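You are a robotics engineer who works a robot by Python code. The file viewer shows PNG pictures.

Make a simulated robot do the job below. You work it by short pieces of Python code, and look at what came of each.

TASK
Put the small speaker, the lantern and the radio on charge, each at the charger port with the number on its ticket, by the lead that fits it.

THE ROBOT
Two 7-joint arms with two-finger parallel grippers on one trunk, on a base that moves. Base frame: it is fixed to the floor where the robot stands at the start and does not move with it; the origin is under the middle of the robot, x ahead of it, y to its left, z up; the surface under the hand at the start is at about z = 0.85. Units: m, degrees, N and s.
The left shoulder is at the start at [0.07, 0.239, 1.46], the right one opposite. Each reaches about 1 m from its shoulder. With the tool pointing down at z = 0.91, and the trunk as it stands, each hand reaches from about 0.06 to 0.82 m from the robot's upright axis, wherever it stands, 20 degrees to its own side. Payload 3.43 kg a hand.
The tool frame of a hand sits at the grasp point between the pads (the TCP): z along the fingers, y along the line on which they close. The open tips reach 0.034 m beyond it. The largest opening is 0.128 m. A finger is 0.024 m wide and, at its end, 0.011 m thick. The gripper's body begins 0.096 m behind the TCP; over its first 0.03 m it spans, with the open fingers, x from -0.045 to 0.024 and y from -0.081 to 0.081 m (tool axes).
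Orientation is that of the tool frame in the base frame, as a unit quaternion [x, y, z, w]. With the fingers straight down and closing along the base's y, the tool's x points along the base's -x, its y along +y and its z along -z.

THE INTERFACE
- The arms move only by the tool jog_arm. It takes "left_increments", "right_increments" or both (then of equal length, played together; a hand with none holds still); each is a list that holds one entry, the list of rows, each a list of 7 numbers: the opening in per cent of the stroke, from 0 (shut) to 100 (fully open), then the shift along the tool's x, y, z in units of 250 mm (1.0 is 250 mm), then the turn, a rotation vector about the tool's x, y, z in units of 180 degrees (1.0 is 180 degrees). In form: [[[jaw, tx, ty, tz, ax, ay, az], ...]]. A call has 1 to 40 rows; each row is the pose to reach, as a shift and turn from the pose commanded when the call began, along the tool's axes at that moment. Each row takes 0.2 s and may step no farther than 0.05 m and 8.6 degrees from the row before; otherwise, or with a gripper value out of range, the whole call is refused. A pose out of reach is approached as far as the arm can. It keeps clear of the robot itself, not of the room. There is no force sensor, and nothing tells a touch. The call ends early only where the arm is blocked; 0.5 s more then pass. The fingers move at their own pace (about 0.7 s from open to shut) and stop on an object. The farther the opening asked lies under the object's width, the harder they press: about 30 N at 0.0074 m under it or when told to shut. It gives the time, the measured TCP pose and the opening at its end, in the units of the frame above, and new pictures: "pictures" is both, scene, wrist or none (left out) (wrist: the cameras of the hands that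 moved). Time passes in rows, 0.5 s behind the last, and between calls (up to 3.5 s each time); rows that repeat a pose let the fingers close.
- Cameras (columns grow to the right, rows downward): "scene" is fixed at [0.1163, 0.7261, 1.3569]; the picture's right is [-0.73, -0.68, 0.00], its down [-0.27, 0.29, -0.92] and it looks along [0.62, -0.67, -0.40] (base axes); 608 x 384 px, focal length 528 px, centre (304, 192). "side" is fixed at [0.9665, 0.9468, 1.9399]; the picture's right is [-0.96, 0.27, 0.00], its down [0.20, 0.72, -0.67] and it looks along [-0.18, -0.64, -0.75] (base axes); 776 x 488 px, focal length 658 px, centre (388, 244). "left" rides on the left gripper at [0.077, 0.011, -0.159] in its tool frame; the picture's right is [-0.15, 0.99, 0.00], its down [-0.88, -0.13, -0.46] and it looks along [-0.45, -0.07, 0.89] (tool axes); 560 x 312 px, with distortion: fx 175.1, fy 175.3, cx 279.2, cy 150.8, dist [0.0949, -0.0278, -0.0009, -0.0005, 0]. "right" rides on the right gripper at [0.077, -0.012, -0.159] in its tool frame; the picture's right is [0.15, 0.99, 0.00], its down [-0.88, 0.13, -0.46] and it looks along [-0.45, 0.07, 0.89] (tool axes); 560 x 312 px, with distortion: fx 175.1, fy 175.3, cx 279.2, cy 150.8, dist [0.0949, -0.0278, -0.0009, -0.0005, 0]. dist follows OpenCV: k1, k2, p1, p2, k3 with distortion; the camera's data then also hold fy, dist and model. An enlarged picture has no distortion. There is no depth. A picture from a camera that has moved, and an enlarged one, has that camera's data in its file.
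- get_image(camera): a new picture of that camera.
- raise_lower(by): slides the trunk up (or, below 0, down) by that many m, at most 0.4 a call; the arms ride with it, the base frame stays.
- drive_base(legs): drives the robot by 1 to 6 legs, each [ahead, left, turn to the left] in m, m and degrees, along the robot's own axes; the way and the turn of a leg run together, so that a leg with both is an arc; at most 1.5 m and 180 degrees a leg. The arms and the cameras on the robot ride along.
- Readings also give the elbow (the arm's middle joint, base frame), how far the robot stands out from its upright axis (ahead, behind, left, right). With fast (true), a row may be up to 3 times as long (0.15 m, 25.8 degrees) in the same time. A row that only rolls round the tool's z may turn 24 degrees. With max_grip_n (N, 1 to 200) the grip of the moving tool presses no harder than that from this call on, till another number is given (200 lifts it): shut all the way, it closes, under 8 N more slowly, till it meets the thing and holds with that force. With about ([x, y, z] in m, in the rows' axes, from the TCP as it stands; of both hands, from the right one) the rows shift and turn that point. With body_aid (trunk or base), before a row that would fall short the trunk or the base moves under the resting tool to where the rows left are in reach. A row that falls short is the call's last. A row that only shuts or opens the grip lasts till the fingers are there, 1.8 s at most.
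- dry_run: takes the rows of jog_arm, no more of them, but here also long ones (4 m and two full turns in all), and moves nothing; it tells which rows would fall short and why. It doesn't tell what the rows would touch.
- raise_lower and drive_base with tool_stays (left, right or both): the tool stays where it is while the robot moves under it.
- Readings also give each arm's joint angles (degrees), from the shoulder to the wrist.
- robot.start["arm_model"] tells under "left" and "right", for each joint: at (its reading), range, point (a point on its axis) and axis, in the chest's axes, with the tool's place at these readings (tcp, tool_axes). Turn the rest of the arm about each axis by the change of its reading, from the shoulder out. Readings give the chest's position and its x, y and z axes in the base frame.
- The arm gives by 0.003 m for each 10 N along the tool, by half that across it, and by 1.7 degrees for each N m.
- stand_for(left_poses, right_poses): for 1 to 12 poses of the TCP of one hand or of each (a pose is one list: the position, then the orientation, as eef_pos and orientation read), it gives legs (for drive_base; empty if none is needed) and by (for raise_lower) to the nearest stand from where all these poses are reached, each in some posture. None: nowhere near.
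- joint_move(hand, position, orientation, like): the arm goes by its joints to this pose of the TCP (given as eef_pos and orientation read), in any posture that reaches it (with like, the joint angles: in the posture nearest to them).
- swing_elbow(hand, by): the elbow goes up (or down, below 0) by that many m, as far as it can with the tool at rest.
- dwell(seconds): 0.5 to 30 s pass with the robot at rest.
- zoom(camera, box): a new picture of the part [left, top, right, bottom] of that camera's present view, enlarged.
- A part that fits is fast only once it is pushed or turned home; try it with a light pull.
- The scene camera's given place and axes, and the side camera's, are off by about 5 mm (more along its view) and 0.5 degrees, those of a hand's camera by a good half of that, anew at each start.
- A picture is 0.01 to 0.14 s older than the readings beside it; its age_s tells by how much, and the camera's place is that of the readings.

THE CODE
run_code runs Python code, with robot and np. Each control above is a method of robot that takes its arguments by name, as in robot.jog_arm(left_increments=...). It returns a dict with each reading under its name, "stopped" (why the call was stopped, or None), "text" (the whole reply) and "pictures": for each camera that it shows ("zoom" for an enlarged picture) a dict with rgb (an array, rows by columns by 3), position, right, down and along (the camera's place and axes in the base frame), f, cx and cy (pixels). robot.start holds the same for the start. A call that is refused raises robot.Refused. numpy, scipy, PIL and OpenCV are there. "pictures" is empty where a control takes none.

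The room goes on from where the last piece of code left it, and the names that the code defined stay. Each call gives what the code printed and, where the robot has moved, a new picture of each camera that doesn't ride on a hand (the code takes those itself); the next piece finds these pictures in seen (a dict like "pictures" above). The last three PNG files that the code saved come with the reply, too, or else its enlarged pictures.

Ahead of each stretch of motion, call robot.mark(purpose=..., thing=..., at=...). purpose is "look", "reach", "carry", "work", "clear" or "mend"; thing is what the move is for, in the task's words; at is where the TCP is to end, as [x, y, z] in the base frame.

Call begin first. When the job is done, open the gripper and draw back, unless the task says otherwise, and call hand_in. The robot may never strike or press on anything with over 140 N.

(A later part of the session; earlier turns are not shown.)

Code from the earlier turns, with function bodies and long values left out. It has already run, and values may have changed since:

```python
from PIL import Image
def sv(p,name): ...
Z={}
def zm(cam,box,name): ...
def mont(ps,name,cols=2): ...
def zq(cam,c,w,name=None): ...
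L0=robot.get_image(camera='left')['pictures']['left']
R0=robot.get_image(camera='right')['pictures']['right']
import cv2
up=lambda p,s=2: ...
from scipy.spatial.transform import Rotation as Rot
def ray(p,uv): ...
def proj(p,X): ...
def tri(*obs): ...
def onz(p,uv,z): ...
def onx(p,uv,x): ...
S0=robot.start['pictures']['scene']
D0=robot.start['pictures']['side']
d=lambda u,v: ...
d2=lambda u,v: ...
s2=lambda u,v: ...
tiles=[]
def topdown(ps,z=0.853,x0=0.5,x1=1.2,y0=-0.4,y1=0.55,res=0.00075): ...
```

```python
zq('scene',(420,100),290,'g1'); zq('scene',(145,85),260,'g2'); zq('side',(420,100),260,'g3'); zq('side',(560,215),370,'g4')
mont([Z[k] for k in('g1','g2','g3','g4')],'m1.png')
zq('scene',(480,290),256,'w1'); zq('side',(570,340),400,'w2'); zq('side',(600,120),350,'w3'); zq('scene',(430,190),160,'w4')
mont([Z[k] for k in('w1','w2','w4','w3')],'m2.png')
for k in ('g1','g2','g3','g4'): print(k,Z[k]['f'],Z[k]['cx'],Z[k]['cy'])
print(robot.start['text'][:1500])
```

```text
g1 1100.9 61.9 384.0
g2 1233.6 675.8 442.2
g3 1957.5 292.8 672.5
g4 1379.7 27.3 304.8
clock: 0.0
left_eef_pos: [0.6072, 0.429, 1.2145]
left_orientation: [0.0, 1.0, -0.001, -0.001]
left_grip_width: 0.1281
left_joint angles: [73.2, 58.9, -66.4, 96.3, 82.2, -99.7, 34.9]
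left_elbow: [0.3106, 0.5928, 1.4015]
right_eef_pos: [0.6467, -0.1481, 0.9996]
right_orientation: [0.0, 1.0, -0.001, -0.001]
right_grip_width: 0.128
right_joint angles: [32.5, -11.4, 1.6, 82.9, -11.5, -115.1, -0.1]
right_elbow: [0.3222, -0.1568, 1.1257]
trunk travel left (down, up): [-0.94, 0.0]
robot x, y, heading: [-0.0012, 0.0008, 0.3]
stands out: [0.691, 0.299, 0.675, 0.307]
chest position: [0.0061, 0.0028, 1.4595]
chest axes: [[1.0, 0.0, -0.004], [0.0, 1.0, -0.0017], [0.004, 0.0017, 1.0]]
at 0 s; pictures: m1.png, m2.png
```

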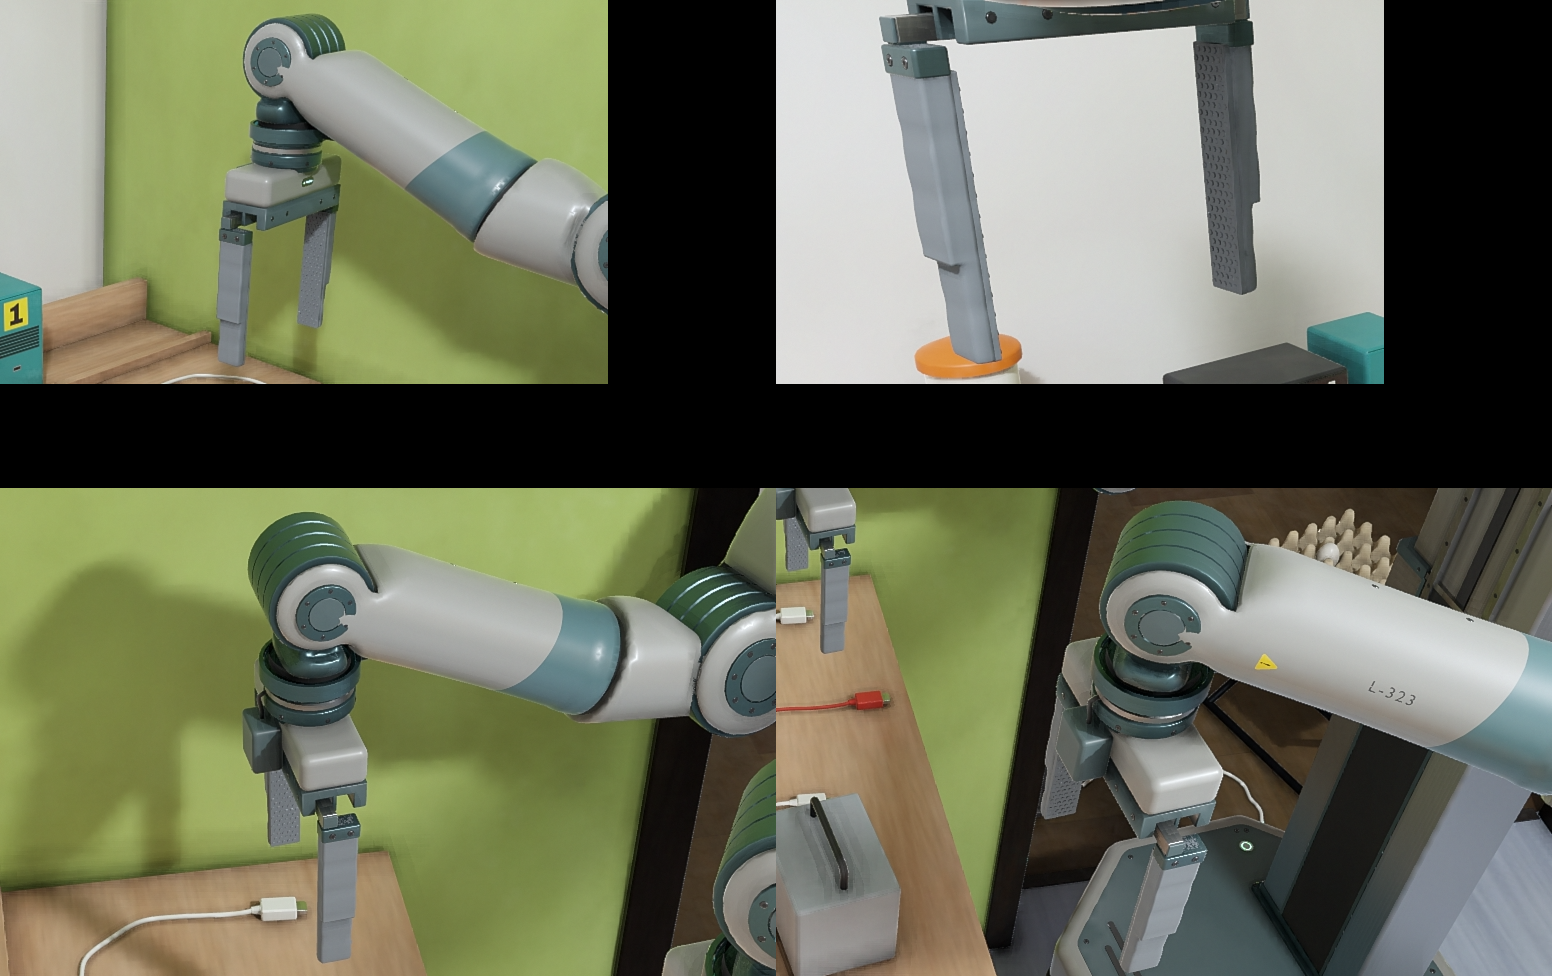

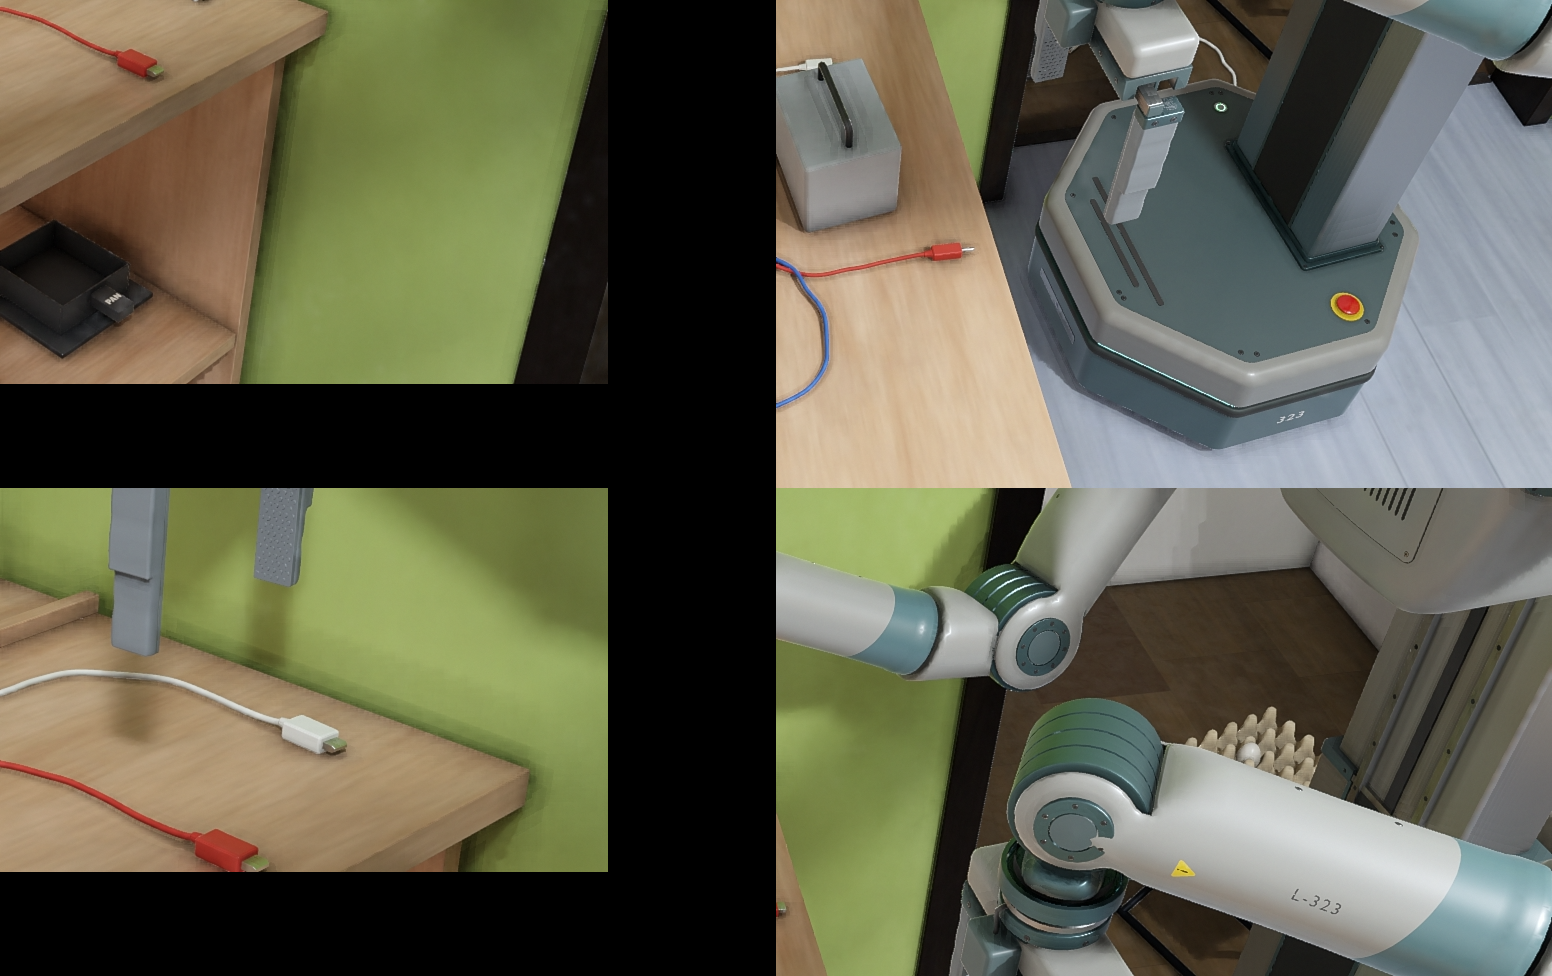

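```python
from scipy.optimize import least_squares
AM=robot.start['arm_model']
def fk(h,q,base=(0,0,0),dz=0,allp=False):
    m=AM[h]; R=np.eye(3); t=np.zeros(3); pts=[]
    for i in range(7):
        a=np.array(m['axis'][i]); a=a/np.linalg.norm(a); p=np.array(m['point'][i])
        pts.append(R@p+t)
        Ri=Rot.from_rotvec(a*np.radians(q[i]-m['at'][i])).as_matrix()
        t=t+R@(p-Ri@p); R=R@Ri
    P=R@np.array(m['tcp'])+t; T=R@np.array(m['tool_axes']).T
    Rb=Rot.from_euler('z',base[2],degrees=True).as_matrix(); tb=np.array([base[0],base[1],1.4595+dz])+Rb@np.array([0.0073,0.002,0])
    if allp: return Rb@P+tb,Rb@T,np.array([Rb@p+tb for p in pts])
    return Rb@P+tb,Rb@T
R_DOWN=np.diag([-1.,1,-1])
def ori(yaw,lean=0,roll=0):
    # yaw: plug direction; lean>0: hand leans back over the lead; roll about plug axis
    return (Rot.from_euler('z',yaw,degrees=True)*Rot.from_euler('x',roll,degrees=True)*Rot.from_euler('y',-lean,degrees=True)).as_matrix()@R_DOWN
def ik(h,P,R,base,dz,q0,w=0.002):
    rg=np.array(AM[h]['range'])
    def f(q):
        p,T=fk(h,q,base,dz)
        return np.r_[(p-P)*100,Rot.from_matrix(T@R.T).as_rotvec()*30,w*(q-np.array(q0))]
    r=least_squares(f,np.clip(q0,rg[:,0]+3,rg[:,1]-3),bounds=(rg[:,0]+2,rg[:,1]-2))
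    return r.x,np.linalg.norm(r.fun[:3])*10,np.degrees(np.linalg.norm(r.fun[3:6])/30)
poses=[('wB','right',(0.641,-0.264,0.886),ori(168,0,8),160),('p3','right',(0.895,0.04,0.93),ori(-6),0),
('rB','right',(0.598,-0.103,0.886),ori(173),160),('p2','right',(0.90,0.08,0.93),ori(-6),0),
('bB','right',(0.945,0.249,0.886),ori(12),0),('sp','right',(0.888,-0.05,0.925),ori(-6),0),
('bA','left',(0.89,0.424,0.886),ori(15),30),('p1','left',(0.905,0.117,0.93),ori(-6),30),
('rA','left',(0.647,0.298,0.886),ori(173),-160),('ra','left',(0.657,0.21,0.925),ori(1),30),
('wA','right',(0.70,0.022,0.886),ori(175,12),-160),('la','right',(0.975,0.31,0.925),ori(-10,12),0)]
for base,dz in [((0.24,0.2,0),-0.05),((0.235,0.17,-6),-0.08),((0.24,0.2,0),-0.12)]:
    print(base,dz)
    for n,h,P,R,q7 in poses:
        q0=np.array([30,15,-15,80,10,-90,q7]) if h=='right' else np.array([50,30,-40,80,50,-90,q7])
        q,e,ea=ik(h,np.array(P),R,base,dz,q0)
        pts=fk(h,q,base,dz,True)[2]
        print(' ',n,h,np.round(q),'err %.1f %.1f'%(e,ea),'elbow',pts[3].round(2),'wrist',pts[5].round(2))
# wall corner
def plane(p,a,b):
    o,d1=ray(p,a); _,d2_=ray(p,b); n=np.cross(d1,d2_); return n/np.linalg.norm(n),o
n1,o1=plane(Z['g1'],(104,280),(107,20)); n2,o2=plane(D0,(208,158),(166,0))
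for z in (0.9,1.2):
    print('corner',np.linalg.solve(np.array([n1,n2,[0,0,1]]),[n1@o1,n2@o2,z]))
print('green box',onz(L0,(436,178),0.85),onz(L0,(490,127),0.85))
```

```text
(0.24, 0.2, 0) -0.05
  wB right [  10.   -5.   39.  113.  -20. -113.  145.] err 0.0 0.0 elbow [ 0.42 -0.02  0.99] wrist [ 0.65 -0.23  1.12]
  p3 right [  34.   -0.  -13.   78.    7. -112.   19.] err 0.0 0.0 elbow [ 0.58 -0.03  1.07] wrist [0.89 0.04 1.17]
  rB right [   0.  -21.   30.  126.  -20. -113.  147.] err 6.7 1.4 elbow [0.34 0.1  1.  ] wrist [ 0.59 -0.1   1.12]
  p2 right [  35.   -4.  -14.   75.    6. -110.   22.] err 0.0 0.0 elbow [ 0.58 -0.    1.08] wrist [0.9  0.08 1.17]
  bB right [ 51. -18. -21.  32.   5. -86.  14.] err 0.0 0.0 elbow [0.65 0.1  1.18] wrist [0.94 0.25 1.12]
  sp right [  32.    7.   -9.   81.   12. -112.   14.] err 0.0 0.0 elbow [ 0.57 -0.09  1.07] wrist [ 0.89 -0.05  1.16]
  bA left [ 41.  23. -45.  76.  43. -94.  47.] err 0.0 0.0 elbow [0.59 0.59 1.12] wrist [0.89 0.42 1.12]
  p1 left [ 53.  -8. -56.  52.  38. -93.  41.] err 0.0 0.0 elbow [0.66 0.35 1.18] wrist [0.91 0.12 1.17]
  rA left [  22.   23.  -54.  117.   33. -108. -125.] err 0.0 0.0 elbow [0.48 0.58 1.04] wrist [0.65 0.3  1.12]
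  ra left [  30.   13.  -61.  113.   36. -113.   73.] err 0.0 0.0 elbow [0.54 0.51 1.05] wrist [0.66 0.21 1.16]
  wA right [  23.   24.  -40.  104.   44. -113. -128.] err 0.0 0.0 elbow [ 0.49 -0.2   1.05] wrist [0.75 0.02 1.12]
  la right [ 55. -21. -36.  30.   9. -78.  47.] err 0.0 0.0 elbow [0.65 0.13 1.21] wrist [0.93 0.32 1.16]
(0.235, 0.17, -6) -0.08
  wB right [  17.  -15.   35.  114.  -32. -113.  139.] err 0.0 0.0 elbow [ 0.44 -0.    0.99] wrist [ 0.65 -0.23  1.12]
  p3 right [  39.   -8.  -17.   72.    5. -111.   20.] err 0.0 0.0 elbow [ 0.58 -0.04  1.07] wrist [0.89 0.04 1.17]
  rB right [  -2.  -21.   15.  126.  -23. -113.  154.] err 19.1 4.0 elbow [0.32 0.07 0.98] wrist [ 0.59 -0.09  1.1 ]
  p2 right [  40.  -11.  -18.   68.    4. -110.   23.] err 0.0 0.0 elbow [ 0.59 -0.01  1.08] wrist [0.9  0.08 1.17]
  bB right [ 67. -21. -89.  20.  73. -72.  25.] err 11.9 1.7 elbow [0.66 0.07 1.23] wrist [0.93 0.24 1.13]
  sp right [  38.   -0.  -14.   76.    9. -113.   15.] err 0.0 0.0 elbow [ 0.57 -0.1   1.06] wrist [ 0.89 -0.05  1.16]
  bA left [ 38.  34. -40.  84.  47. -97.  49.] err 0.0 0.0 elbow [0.6  0.59 1.11] wrist [0.89 0.42 1.12]
  p1 left [  52.    4.  -53.   67.   41. -100.   46.] err 0.0 0.0 elbow [0.68 0.37 1.13] wrist [0.91 0.12 1.17]
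  rA left [  19.   31.  -47.  125.   38. -110. -121.] err 0.0 0.0 elbow [0.5  0.59 1.03] wrist [0.65 0.3  1.12]
  ra left [  33.   23.  -60.  122.   44. -113.   81.] err 0.0 0.0 elbow [0.58 0.52 1.05] wrist [0.66 0.21 1.16]
  wA right [  34.   19.  -51.  100.   49. -113. -123.] err 0.0 0.0 elbow [ 0.51 -0.22  1.05] wrist [0.75 0.02 1.12]
  la right [ 69. -21. -90.  32.  62. -68.  61.] err 23.8 3.3 elbow [0.66 0.07 1.24] wrist [0.9  0.29 1.16]
(0.24, 0.2, 0) -0.12
  wB right [  -2.   11.   23.  120.    4. -113.  170.] err 41.3 8.7 elbow [ 0.33 -0.14  0.92] wrist [ 0.62 -0.23  1.08]
  p3 right [  44.   15.  -36.   84.   37. -113.   42.] err 0.0 0.0 elbow [ 0.62 -0.13  1.06] wrist [0.89 0.04 1.17]
  rB right [  -2.  -21.   26.  134.  -22. -113.  148.] err 37.4 8.1 elbow [0.33 0.1  0.93] wrist [ 0.58 -0.08  1.08]
  p2 right [  45.   10.  -36.   81.   34. -113.   43.] err 0.0 0.0 elbow [ 0.63 -0.1   1.06] wrist [0.9  0.08 1.17]
  bB right [ 50. -17. -21.  46.   6. -99.  15.] err 0.0 0.0 elbow [0.64 0.1  1.1 ] wrist [0.94 0.25 1.12]
  sp right [  41.   22.  -30.   87.   38. -113.   34.] err 0.0 0.0 elbow [ 0.6  -0.18  1.05] wrist [ 0.89 -0.05  1.16]
  bA left [  44.   25.  -44.   83.   46. -102.   51.] err 0.0 0.0 elbow [0.61 0.6  1.07] wrist [0.89 0.42 1.12]
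  p1 left [  57.   -7.  -55.   60.   41. -101.   45.] err 0.0 0.0 elbow [0.68 0.36 1.13] wrist [0.91 0.12 1.17]
  rA left [  32.   25.  -59.  124.   44. -113. -113.] err 0.0 0.0 elbow [0.54 0.6  1.01] wrist [0.65 0.3  1.12]
  ra left [  44.   16.  -69.  119.   52. -113.   88.] err 0.0 0.0 elbow [0.61 0.53 1.05] wrist [0.66 0.21 1.16]
  wA right [  34.   31.  -49.  111.   59. -113. -116.] err 0.0 0.0 elbow [ 0.54 -0.24  1.04] wrist [0.75 0.02 1.12]
  la right [ 54. -21. -29.  44.   4. -91.  45.] err 0.0 0.0 elbow [0.65 0.13 1.13] wrist [0.93 0.32 1.16]
corner [ 1.0617 -0.3825  0.9   ]
corner [ 1.0613 -0.38    1.2   ]
green box [0.9758 0.9221 0.85  ] [0.8063 1.0269 0.85  ]
at 0 s; pictures: none, as the robot has not moved
```

```python
import time
def ikm(h,P,R,base,dz,q0):
    rg=np.array(AM[h]['range'])
    def f(q):
        p,T=fk(h,q,base,dz)
        lo=np.maximum(0,1-(q-rg[:,0])/25); hi=np.maximum(0,1-(rg[:,1]-q)/25)
        return np.r_[(p-P)*300,Rot.from_matrix(T@R.T).as_rotvec()*90,0.3*(lo+hi),0.001*(q-np.array(q0))]
    r=least_squares(f,np.clip(q0,rg[:,0]+3,rg[:,1]-3),bounds=(rg[:,0],rg[:,1]),max_nfev=40,xtol=1e-4,ftol=1e-4)
    q=r.x
    return q,np.linalg.norm(r.fun[:3])/0.3,min((q-rg[:,0]).min(),(rg[:,1]-q).min())
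def tcp_for(pt,R,back=0.0):
    return np.array(pt)-R[:,2]*0.029
poses=[('wB','right',(0.641,-0.264,0.857),ori(168,0,-8),150),('p3','right',(0.895,0.04,0.90),ori(-6),0),
('rB','right',(0.598,-0.103,0.857),ori(173),150),('rBl','left',(0.598,-0.103,0.857),ori(173),-130),('p2','right',(0.90,0.08,0.90),ori(-6),0),('p2l','left',(0.90,0.08,0.90),ori(-6),40),
('bB','right',(0.945,0.249,0.857),ori(12,10),0),('sp','right',(0.888,-0.05,0.895),ori(-6,10),0),
('bA','left',(0.89,0.424,0.857),ori(15,10),30),('p1','left',(0.905,0.117,0.90),ori(-6,10),30),
('rA','left',(0.647,0.298,0.857),ori(173),-140),('ra','left',(0.657,0.21,0.895),ori(1),50),
('wA','right',(0.70,0.022,0.857),ori(175,12),-140),('la','right',(0.98,0.31,0.893),ori(-10,12),0)]
print(ori(168,0,-8)[:,2],ori(168,0,8)[:,2])
t=time.time()
for base,dz in [((0.2,0.2,0),0),((0.22,0.22,0),0),((0.24,0.22,0),0),((0.2,0.2,8),0),((0.2,0.26,0),0),((0.17,0.12,0),0)]:
    s=''
    for n,h,P,R,q7 in poses:
        q0=np.array([30,15,-15,80,10,-90,q7]) if h=='right' else np.array([50,30,-40,80,50,-90,q7])
        q,e,mg=ikm(h,tcp_for(P,R),R,base,dz,q0)
        s+=' %s:%s'%(n,('%.0f'%mg if e<1 else 'X%.0f'%e))
    print(base,dz,s)
print(time.time()-t)
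```

```text
[ 0.0289  0.1361 -0.9903] [-0.0289 -0.1361 -0.9903]
(0.2, 0.2, 0) 0  wB:3 p3:23 rB:6 rBl:X11 p2:23 p2l:X9 bB:7 sp:24 bA:34 p1:17 rA:24 ra:23 wA:20 la:X28
(0.22, 0.22, 0) 0  wB:3 p3:21 rB:6 rBl:X22 p2:22 p2l:X5 bB:18 sp:23 bA:32 p1:16 rA:24 ra:24 wA:19 la:X10
(0.24, 0.22, 0) 0  wB:2 p3:19 rB:5 rBl:X20 p2:20 p2l:5 bB:21 sp:20 bA:31 p1:19 rA:24 ra:22 wA:18 la:4
(0.2, 0.2, 8) 0  wB:2 p3:16 rB:6 rBl:X40 p2:19 p2l:X34 bB:23 sp:23 bA:34 p1:1 rA:25 ra:24 wA:18 la:X5
(0.2, 0.26, 0) 0  wB:5 p3:20 rB:5 rBl:X48 p2:23 p2l:X30 bB:20 sp:24 bA:33 p1:5 rA:23 ra:24 wA:18 la:X10
(0.17, 0.12, 0) 0  wB:5 p3:25 rB:1 rBl:9 p2:21 p2l:X4 bB:X41 sp:26 bA:39 p1:24 rA:25 ra:24 wA:16 la:X73
12.079932928085327
at 0 s; pictures: none, as the robot has not moved
```

```python
def zat(cam,X,w,name=None,ref=None):
    p=ref if ref is not None else {'scene':S0,'side':D0}.get(cam)
    if p is None: p=robot.get_image(camera=cam)['pictures'][cam]
    c=proj(p,X); H,W=p['rgb'].shape[:2]; h=w*H/W
    c=(np.clip(c[0],w/2,W-w/2),np.clip(c[1],h/2,H-h/2))
    return zq(cam,c,w,name)
a=zat('right',(0.64,-0.264,0.856),70,'R0wB',R0); b=zat('right',(0.596,-0.103,0.856),70,'R0rB',R0)
c=zat('right',(0.70,0.024,0.856),70,'R0wA',R0); e=zat('right',(0.643,0.299,0.856),70,'R0rA',R0)
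mont([a,b,c,e],'m1.png')
print({k:v for k,v in a.items() if k!='rgb'})
a=zat('left',(0.89,0.424,0.856),70,'L0bA',L0); b=zat('left',(0.947,0.249,0.856),70,'L0bB',L0)
c=zat('left',(0.643,0.299,0.856),70,'L0rA',L0); e=zat('left',(0.70,0.024,0.856),70,'L0wA',L0)
mont([a,b,c,e],'m2.png')
rp=np.array(robot.start['right_eef_pos']); lp=np.array(robot.start['left_eef_pos'])
ims=[zat('scene',rp+[0,0,-0.02],110,'S0rf'),zat('side',rp+[0,0,-0.02],130,'D0rf'),zat('scene',lp+[0,0,-0.02],200,'S0lf'),zat('side',lp+[0,0,-0.02],200,'D0lf')]
def draw(p,pts,col=(255,0,0),im=None,closed=False,lines=False):
    im=np.asarray(p['rgb']).astype(np.uint8).copy() if im is None else im
    uv=proj(p,np.array(pts))
    if lines: cv2.polylines(im,[np.round(uv*16).astype(np.int32)],closed,col,1,cv2.LINE_AA,4)
    else:
        for u in uv.reshape(-1,2): cv2.drawMarker(im,(int(round(u[0])),int(round(u[1]))),col,cv2.MARKER_CROSS,7,1)
    return im
def tipbox(P,R,w,s):
    return [P+R@np.array([x,s*(w/2+y),0.034]) for x,y in((-.012,0),(.012,0),(.012,.011),(-.012,.011))]
out=[]
for p,P in zip(ims,(rp,rp,lp,lp)):
    im=None
    for s in(1,-1): im=draw(p,tipbox(P,Rot.from_quat([0,1,-.001,-.001]).as_matrix(),0.128,s),im=im,lines=True,closed=True)
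    out.append(im)
mont(out,'m3.png')
```

```text
{'position': array([ 0.5688, -0.1596,  1.1571]), 'right': array([-0.147 ,  0.9892, -0.0006]), 'down': array([0.8817, 0.1313, 0.4531]), 'along': array([ 0.4483,  0.0661, -0.8914]), 'f': 1410.3, 'cx': 821.4, 'cy': 574.6, 'age_s': 0.041}
at 0 s; pictures: m1.png, m2.png, m3.png
```

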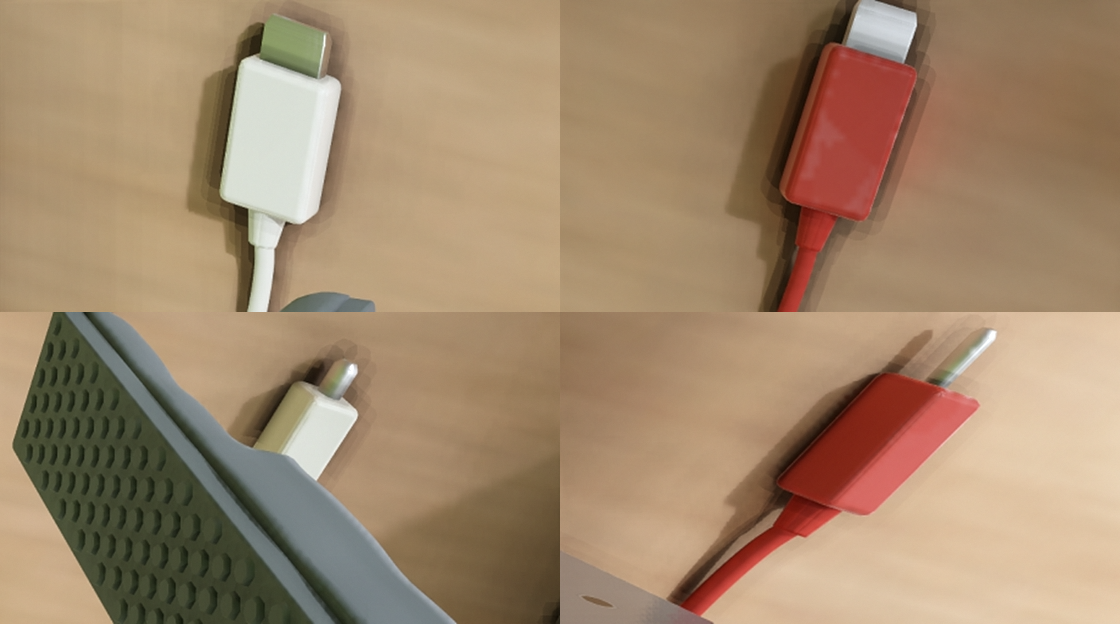

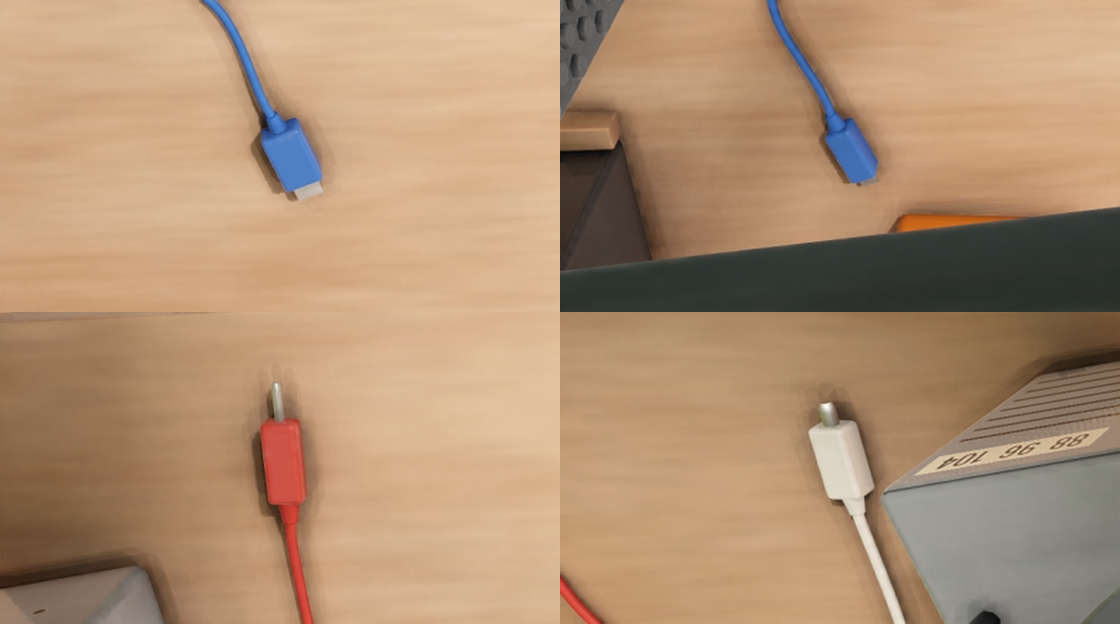

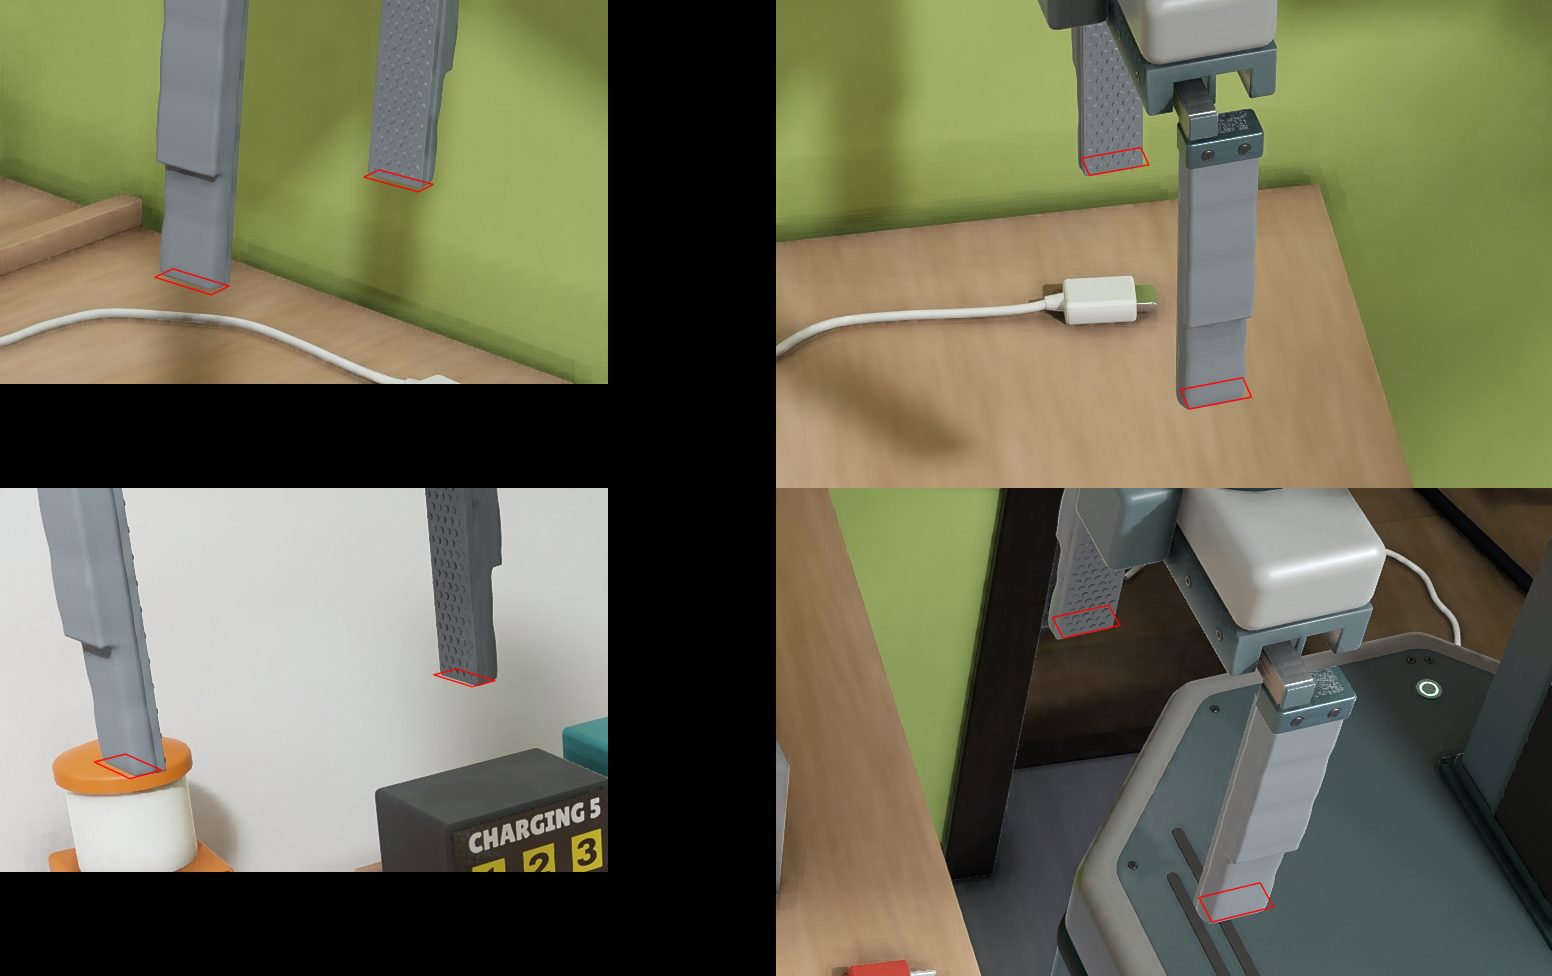

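```python
CAMS=['scene','side','left','right']
CORR={c:np.zeros(6) for c in CAMS}
def which(p):
    if np.allclose(p['position'],S0['position'],atol=1e-3): return 'scene'
    if np.allclose(p['position'],D0['position'],atol=1e-3): return 'side'
    return p['cam']
def cc(p,c=None,extra=None):
    c=CORR[which(p)] if c is None else c
    Rm=np.stack([p['right'],p['down'],p['along']],1)
    U,_,Vt=np.linalg.svd(Rm); Rm=U@Vt
    q=dict(p); pos=np.asarray(p['position'])+Rm@c[:3]; Rn=Rm@Rot.from_rotvec(c[3:]).as_matrix()
    if extra is not None:
        pos=pos+extra[:3]; Rn=Rot.from_rotvec(extra[3:]).as_matrix()@Rn
    q['position']=pos; q['right'],q['down'],q['along']=Rn.T
    return q
for k in Z:
    if k.startswith('R0'): Z[k]['cam']='right'
    if k.startswith('L0'): Z[k]['cam']='left'
L0['cam']='left'; R0['cam']='right'
OBS=[]
def ob(name,pic,u,v,s=1.5): OBS.append((name,pic,np.array([u,v],float),s))
ob('bAn','bAs',393,227); ob('bAn','bAd',1283-776,187); ob('bAn','L0bA',274,114)
ob('bBn','bBs',378,705-488); ob('bBn','bBd',1270-776,686-488); ob('bBn','L0bB',831-560,117)
ob('rAt','rAs',386,267); ob('rAt','rAd',1277-776,239); ob('rAt','L0rA',276,384-312); ob('rAt','R0rA',991-560,331-312)
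ob('rAn','rAs',224,125,2.5); ob('rAn','rAd',1055-776,264); ob('rAn','L0rA',291,523-312); ob('rAn','R0rA',790-560,530-312,2.5)
ob('rBn','rBs',220,643-488,2.5); ob('rBn','rBd',1075-776,739-488); ob('rBn','R0rB',809-560,249)
ob('wAn','wAs',229,150,2.5); ob('wAn','wAd',1082-776,268); ob('wAn','L0wA',858-560,515-312)
ob('wAt','wAs',361,231); ob('wAt','L0wA',827-560,405-312); ob('wAt','R0wA',349,363-312,2.5)
ob('wBn','wBs',240,656-488,2.5); ob('wBn','wBd',1087-776,740-488); ob('wBn','R0wB',264,245)
ob('wBt','wBs',379,715-488,2.5); ob('wBt','wBd',1248-776,730-488,2.5); ob('wBt','R0wB',301,21,2.5)
ob('rsock','ra_s',906-608,639-384); ob('rsock','R0rA',597-560,601-312); ob('rsock','L0rA',40,611-312)
ob('lsock','la_s',341,603-384); ob('lsock','bBd',960-776,906-488)
# finger tips (known points): centre of the end face
KNOWN={}
Rd=Rot.from_quat([0,1,-.001,-.001]).as_matrix()
for nm,P in (('r',rp),('l',lp)):
    for s in (1,-1): KNOWN['%sf%d'%(nm,s)]=P+Rd@np.array([0,s*0.0695,0.034])
for nm,pic,du in [('rf1','S0rf',(3,-2)),('rf-1','S0rf',(3,-2)),('rf1','D0rf',(-4,1)),('rf-1','D0rf',(-4,2)),('lf1','S0lf',(5,0)),('lf-1','S0lf',(4,0)),('lf1','D0lf',(-3,1)),('lf-1','D0lf',(-3,2))]:
    ob(nm,pic,*(proj(Z[pic],KNOWN[nm])+du),2)
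PTS={}
def shotkey(p): return (which(p),)+tuple(np.round(p['position'],4))
def BA(verbose=True,sig_t=0.0004,sig_r=0.001):
    names=sorted({o[0] for o in OBS}-set(KNOWN))
    names=[n for n in names if len({shotkey(Z[o[1]]) for o in OBS if o[0]==n})>1]
    obs=[o for o in OBS if o[0] in names or o[0] in KNOWN]
    shots=sorted({shotkey(Z[o[1]]) for o in obs if which(Z[o[1]]) in('left','right')})
    X0=[PTS[n] if n in PTS else tri(*[(cc(Z[o[1]]),o[2]) for o in obs if o[0]==n])[0] for n in names]
    x0=np.r_[np.concatenate([CORR[c] for c in CAMS]),np.zeros(6*len(shots)),np.ravel(X0)]
    pri=np.r_[[.005,.005,.008]+[.009]*3,[.005,.005,.008]+[.009]*3,[.003,.003,.004]+[.005]*3,[.003,.003,.004]+[.005]*3,([sig_t]*3+[sig_r]*3)*len(shots)]
    n0=len(pri); pics=sorted({o[1] for o in obs})
    def f(x):
        P=dict(zip(names,x[n0:].reshape(-1,3))); P.update(KNOWN); C={}
        for k in pics:
            p=Z[k]; w=which(p); i=CAMS.index(w); ex=None
            if i>=2: j=shots.index(shotkey(p)); ex=x[24+6*j:30+6*j]
            C[k]=cc(p,x[6*i:6*i+6],ex)
        return np.r_[np.concatenate([(proj(C[o[1]],P[o[0]])-o[2])/o[3] for o in obs]),x[:n0]/pri]
    r=least_squares(f,x0,x_scale=0.001,loss='soft_l1',f_scale=2.5)
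    for i,c in enumerate(CAMS): CORR[c]=r.x[6*i:6*i+6].copy()
    global SHOT
    SHOT={s:r.x[24+6*j:30+6*j].copy() for j,s in enumerate(shots)}
    PTS.update(dict(zip(names,r.x[n0:].reshape(-1,3).copy())))
    res=r.fun[:2*len(obs)].reshape(-1,2)
    if verbose:
        for c in CAMS: print(c,(CORR[c][:3]*1000).round(1),np.degrees(CORR[c][3:]).round(2))
        print('rms',np.sqrt((res**2).mean()),'bad',[(o[0],o[1],(e*o[3]).round(1)) for o,e in zip(obs,res) if np.abs(e).max()>2])
    return names
for n in BA(): print(n,PTS[n])
```

```text
scene [-0.  -0.2 -3.3] [-0.06 -0.08 -0.03]
side [1.9 2.2 4.4] [ 0.13  0.01 -0.16]
left [-3.4  1.1  3.7] [0.09 0.   0.08]
right [-0.   1.8 -0.3] [-0.24  0.04  0.12]
rms 0.4560941108840391 bad []
bAn [0.8661 0.4204 0.855 ]
bBn [0.923  0.2475 0.8558]
lsock [0.9968 0.3087 0.8946]
rAn [0.665  0.297  0.8556]
rAt [0.6142 0.3041 0.8555]
rBn [ 0.6185 -0.1038  0.8564]
rsock [0.6734 0.2105 0.8945]
wAn [0.721  0.0228 0.8561]
wAt [0.6751 0.0312 0.8558]
wBn [ 0.6621 -0.2664  0.8567]
wBt [ 0.6157 -0.2576  0.857 ]
at 0 s; pictures: none, as the robot has not moved
```

```python
from scipy.ndimage import map_coordinates,gaussian_filter
def boxpts(lo,hi): return np.array([[x,y,z] for x in(lo[0],hi[0]) for y in(lo[1],hi[1]) for z in(lo[2],hi[2])])
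EDG=[(0,1),(2,3),(4,5),(6,7),(0,2),(1,3),(4,6),(5,7),(0,4),(1,5),(2,6),(3,7)]
def drawbox(p,P,R,lo,hi,im=None,col=(0,255,0)):
    c=P+boxpts(lo,hi)@R.T
    for a,b in EDG: im=draw(p,[c[a],c[b]],col,im,lines=True)
    return im
ANG=np.linspace(0,2*np.pi,72,endpoint=False); NRM=np.stack([np.cos(ANG),np.sin(ANG)],1)
def outline(p,P,R,dims,r=0.0015):
    L,W,H=dims
    c=P+boxpts((-L+r,-W/2+r,-H/2+r),(-r,W/2-r,H/2-r))@R.T
    uv=proj(p,c); rp_=r*p['f']/((c-p['position'])@p['along'])
    return uv,rp_
def hull_edges(uv):
    idx=cv2.convexHull(uv.astype(np.float32),returnPoints=False).ravel()
    return [(idx[i],idx[(i+1)%len(idx)]) for i in range(len(idx))]
def colscore(im,col):
    f=im.astype(float)+1; s=f.sum(2)
    if col=='b': return (f[...,2]-f[...,0])/s*3
    if col=='r': return (f[...,0]-f[...,1])/s*3
    return (f[...,2]/255)*1.2+(f[...,2]-f[...,0])/s*1.5
def edge_obs(p,P,R,dims,col,rng):
    uv,rr=outline(p,P,R,dims); sc=gaussian_filter(colscore(np.asarray(p['rgb']),col),0.8); cen=uv.mean(0); out=[]
    for a,b in hull_edges(uv):
        e=uv[b]-uv[a]; l=np.linalg.norm(e)
        if l<6: continue
        n=np.array([e[1],-e[0]])/l; sg=1 if n@(uv[a]-cen)>0 else -1; n*=sg
        for t in np.linspace(0.08,0.92,max(3,int(l/5))):
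            q=uv[a]+t*e+n*(rr[a]*(1-t)+rr[b]*t); s=np.arange(-rng,rng+.01,.25)
            pts=q+s[:,None]*n
            if pts.min()<1 or pts[:,0].max()>sc.shape[1]-2 or pts[:,1].max()>sc.shape[0]-2: continue
            v=map_coordinates(sc,[pts[:,1],pts[:,0]],order=1); g=-(v[4:]-v[:-4]); k=g.argmax()
            if g[k]>0.04 and 0<k<len(g)-1: out.append((a,b,sg,pts[k+2]))
    return out
def edge_res(p,P,R,dims,eo):
    uv,rr=outline(p,P,R,dims); res=[]
    for a,b,sg,q in eo:
        e=uv[b]-uv[a]; l=np.linalg.norm(e); n=sg*np.array([e[1],-e[0]])/l
        res.append(n@(q-uv[a])-(rr[a]+rr[b])/2)
    return np.array(res)
def RZ(y,pitch=0,roll=0): return Rot.from_euler('ZYX',[y,pitch,roll],degrees=True).as_matrix()
def fitplug(pics,P,yaw,dims,col,free_dims=False,free_tilt=False,zsig=0.003):
    ps=[cc(Z[k]) if isinstance(k,str) else k for k in pics]
    x=np.r_[P,yaw,dims,0,0]; x00=x.copy()
    sg=np.r_[.02,.02,zsig,30,[.003 if free_dims else 1e-5]*3,[10 if free_tilt else 1e-2]*2]
    for rng in (14,7,4,3):
        eos=[edge_obs(p,x[:3],RZ(x[3],x[7],x[8]),x[4:7],col,rng) for p in ps]
        f=lambda x:np.r_[np.concatenate([edge_res(p,x[:3],RZ(x[3],x[7],x[8]),x[4:7],eo) for p,eo in zip(ps,eos)]),(x-x00)/sg]
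        r=least_squares(f,x,x_scale=np.r_[[.001]*3,1,[.001]*3,1,1],loss='soft_l1',f_scale=1); x=r.x
    ims=[]
    for p,eo in zip(ps,eos):
        im=drawbox(p,x[:3],RZ(x[3],x[7],x[8]),(-x[4],-x[5]/2,-x[6]/2),(0,x[5]/2,x[6]/2))
        for e in eo: cv2.circle(im,tuple(np.round(e[3]).astype(int)),1,(255,0,255),-1)
        ims.append(im)
    print('P',x[:3],'yaw %.1f'%x[3],'dims',(x[4:7]*1000).round(1),'tilt',x[7:].round(1),'med res %.2f'%np.median(np.abs(r.fun[:-9])),[len(e) for e in eos])
    return x,ims
def fromneck(n,yaw): return PTS[n]+0.038*RZ(yaw)[:,0]
PL={}; allims=[]
for k,pics,yaw,W,col in [('wB',['wBs','wBd','R0wB'],169,.02,'w'),('rB',['rBs','rBd','R0rB'],173,.02,'r'),('bA',['bAs','bAd','L0bA'],15,.02,'b'),('bB',['bBs','bBd','L0bB'],12,.014,'b'),('rA',['rAs','rAd','R0rA','L0rA'],172,.014,'r'),('wA',['wAs','L0wA'],170,.014,'w')]:
    print(k,end=' '); PL[k],ims=fitplug(pics,fromneck(k+'n',yaw),yaw,(.03,W,.012),col,True); allims+=ims[-2:]
mont(allims[:6],'m1.png'); mont(allims[6:],'m2.png')
```

```text
wB P [ 0.6248 -0.2596  0.8568] yaw 169.1 dims [29.5 18.  11.5] tilt [ 0. -0.] med res 0.35 [50, 52, 71]
rB P [ 0.5808 -0.0993  0.8568] yaw 173.5 dims [29.5 15.8 12.5] tilt [-0. -0.] med res 0.35 [52, 51, 82]
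bA P [0.9051 0.4302 0.8538] yaw 16.0 dims [31.6 17.8 11.4] tilt [-0. -0.] med res 0.39 [65, 67, 29]
bB P [0.961  0.2551 0.8552] yaw 12.6 dims [30.1 13.  11.1] tilt [-0. -0.] med res 0.48 [55, 61, 21]
rA P [0.6275 0.302  0.8553] yaw 172.1 dims [29.3 12.2 12.3] tilt [-0. -0.] med res 0.55 [73, 60, 89, 30]
wA P [0.6829 0.0303 0.8567] yaw 169.0 dims [29.8 12.6 11.8] tilt [-0. -0.] med res 0.33 [55, 36]
at 0 s; pictures: m1.png, m2.png
```

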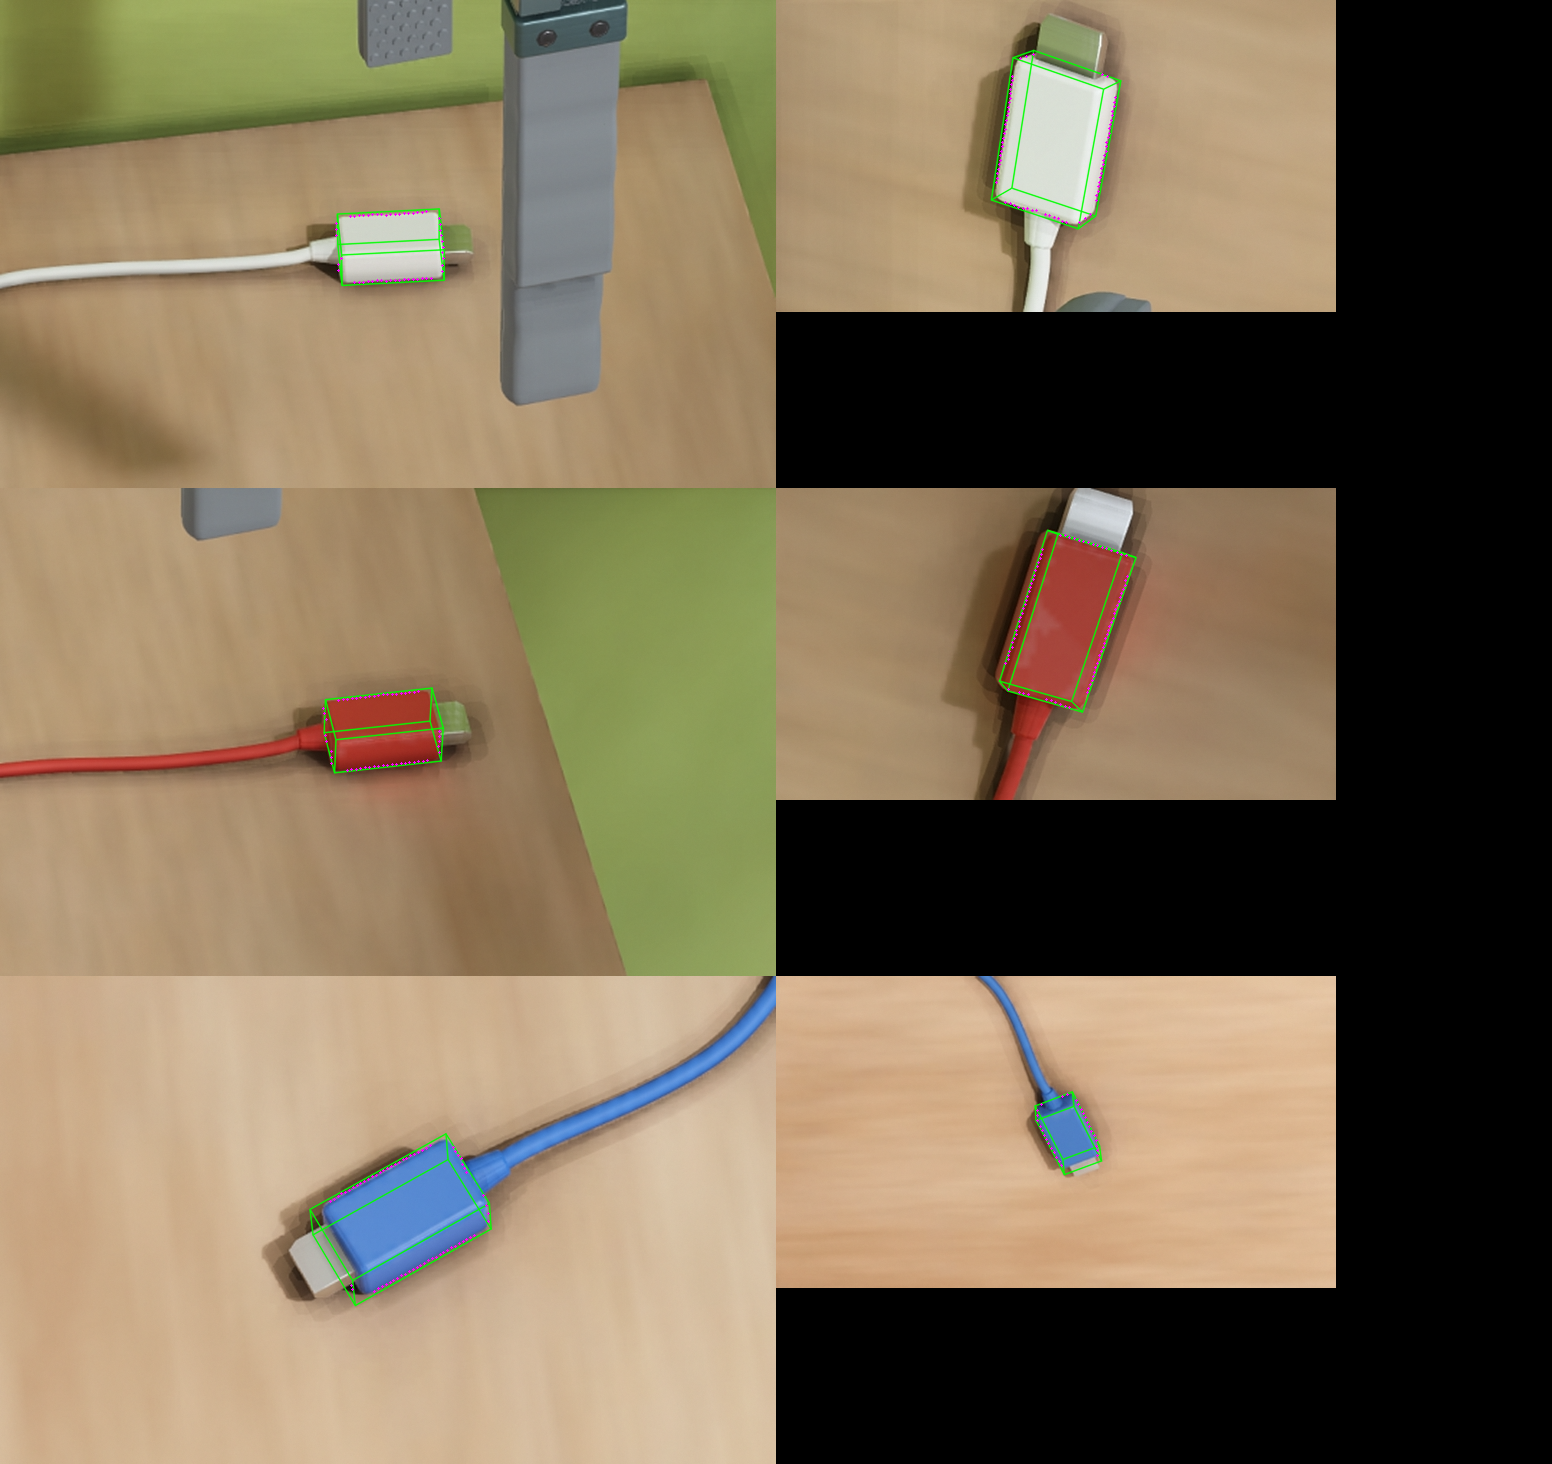

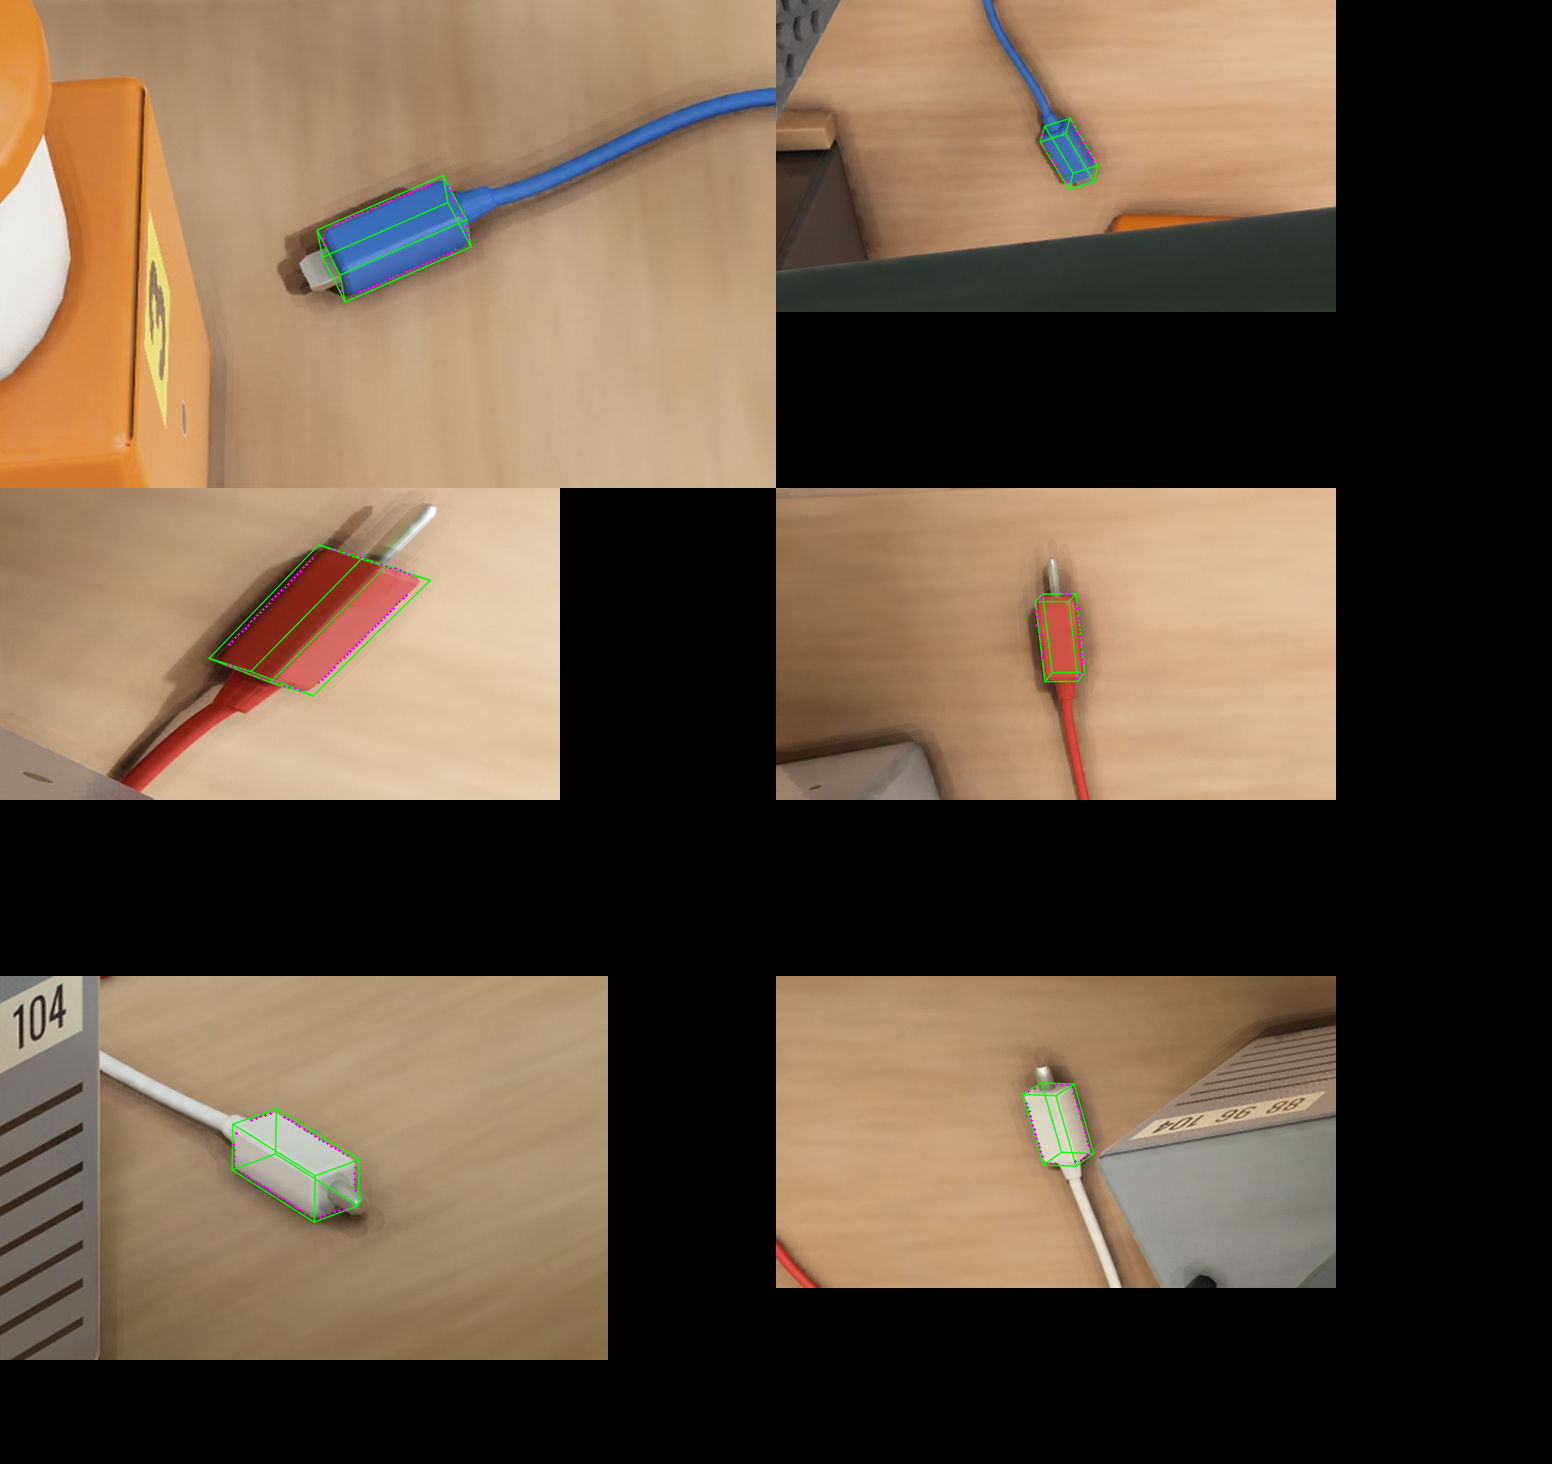

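```python
zat('scene',(0.922,0.075,0.91),64,'S_ch'); zat('scene',(0.906,-0.055,0.925),90,'S_sp'); zat('scene',(0.997,0.308,0.92),90,'S_la'); zat('scene',(0.674,0.19,0.92),90,'S_ra')
robot.mark(purpose='reach',thing='white lead, charger plug',at=[0.643,-0.263,0.885])
r=robot.drive_base(legs=[[0.226,0.227,0]])
ST=r
def show(r):
    print({k:r[k] for k in r if k not in('pictures','text','chest axes','arm_model')})
show(r)
R1=robot.get_image(camera='right')['pictures']['right']; R1['cam']='right'
L1=robot.get_image(camera='left')['pictures']['left']; L1['cam']='left'
mont([up(L1),up(R1)],'m1.png',1)
```

```text
{'stopped': None, 'clock': 2.9, 'left_eef_pos': [0.8239, 0.6598, 1.2152], 'left_orientation': [-0.002, 1.0, -0.001, -0.001], 'left_grip_width': 0.1281, 'left_joint angles': [73.1, 58.9, -66.4, 96.3, 82.2, -99.7, 34.9], 'left_elbow': [0.5271, 0.8231, 1.4015], 'right_eef_pos': [0.8654, 0.0836, 0.9981], 'right_orientation': [-0.001, 1.0, -0.001, -0.001], 'right_grip_width': 0.128, 'right_joint angles': [32.5, -11.4, 1.6, 82.9, -11.5, -115.1, -0.1], 'right_elbow': [0.5476, 0.0741, 1.123], 'trunk travel left (down, up)': [-0.94, 0.0], 'robot x, y, heading': [0.2223, 0.231, 0.3], 'stands out': [0.691, 0.299, 0.674, 0.308], 'chest position': [0.2249, 0.2307, 1.4596]}
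at 3 s; pictures: scene, side, m1.png
```

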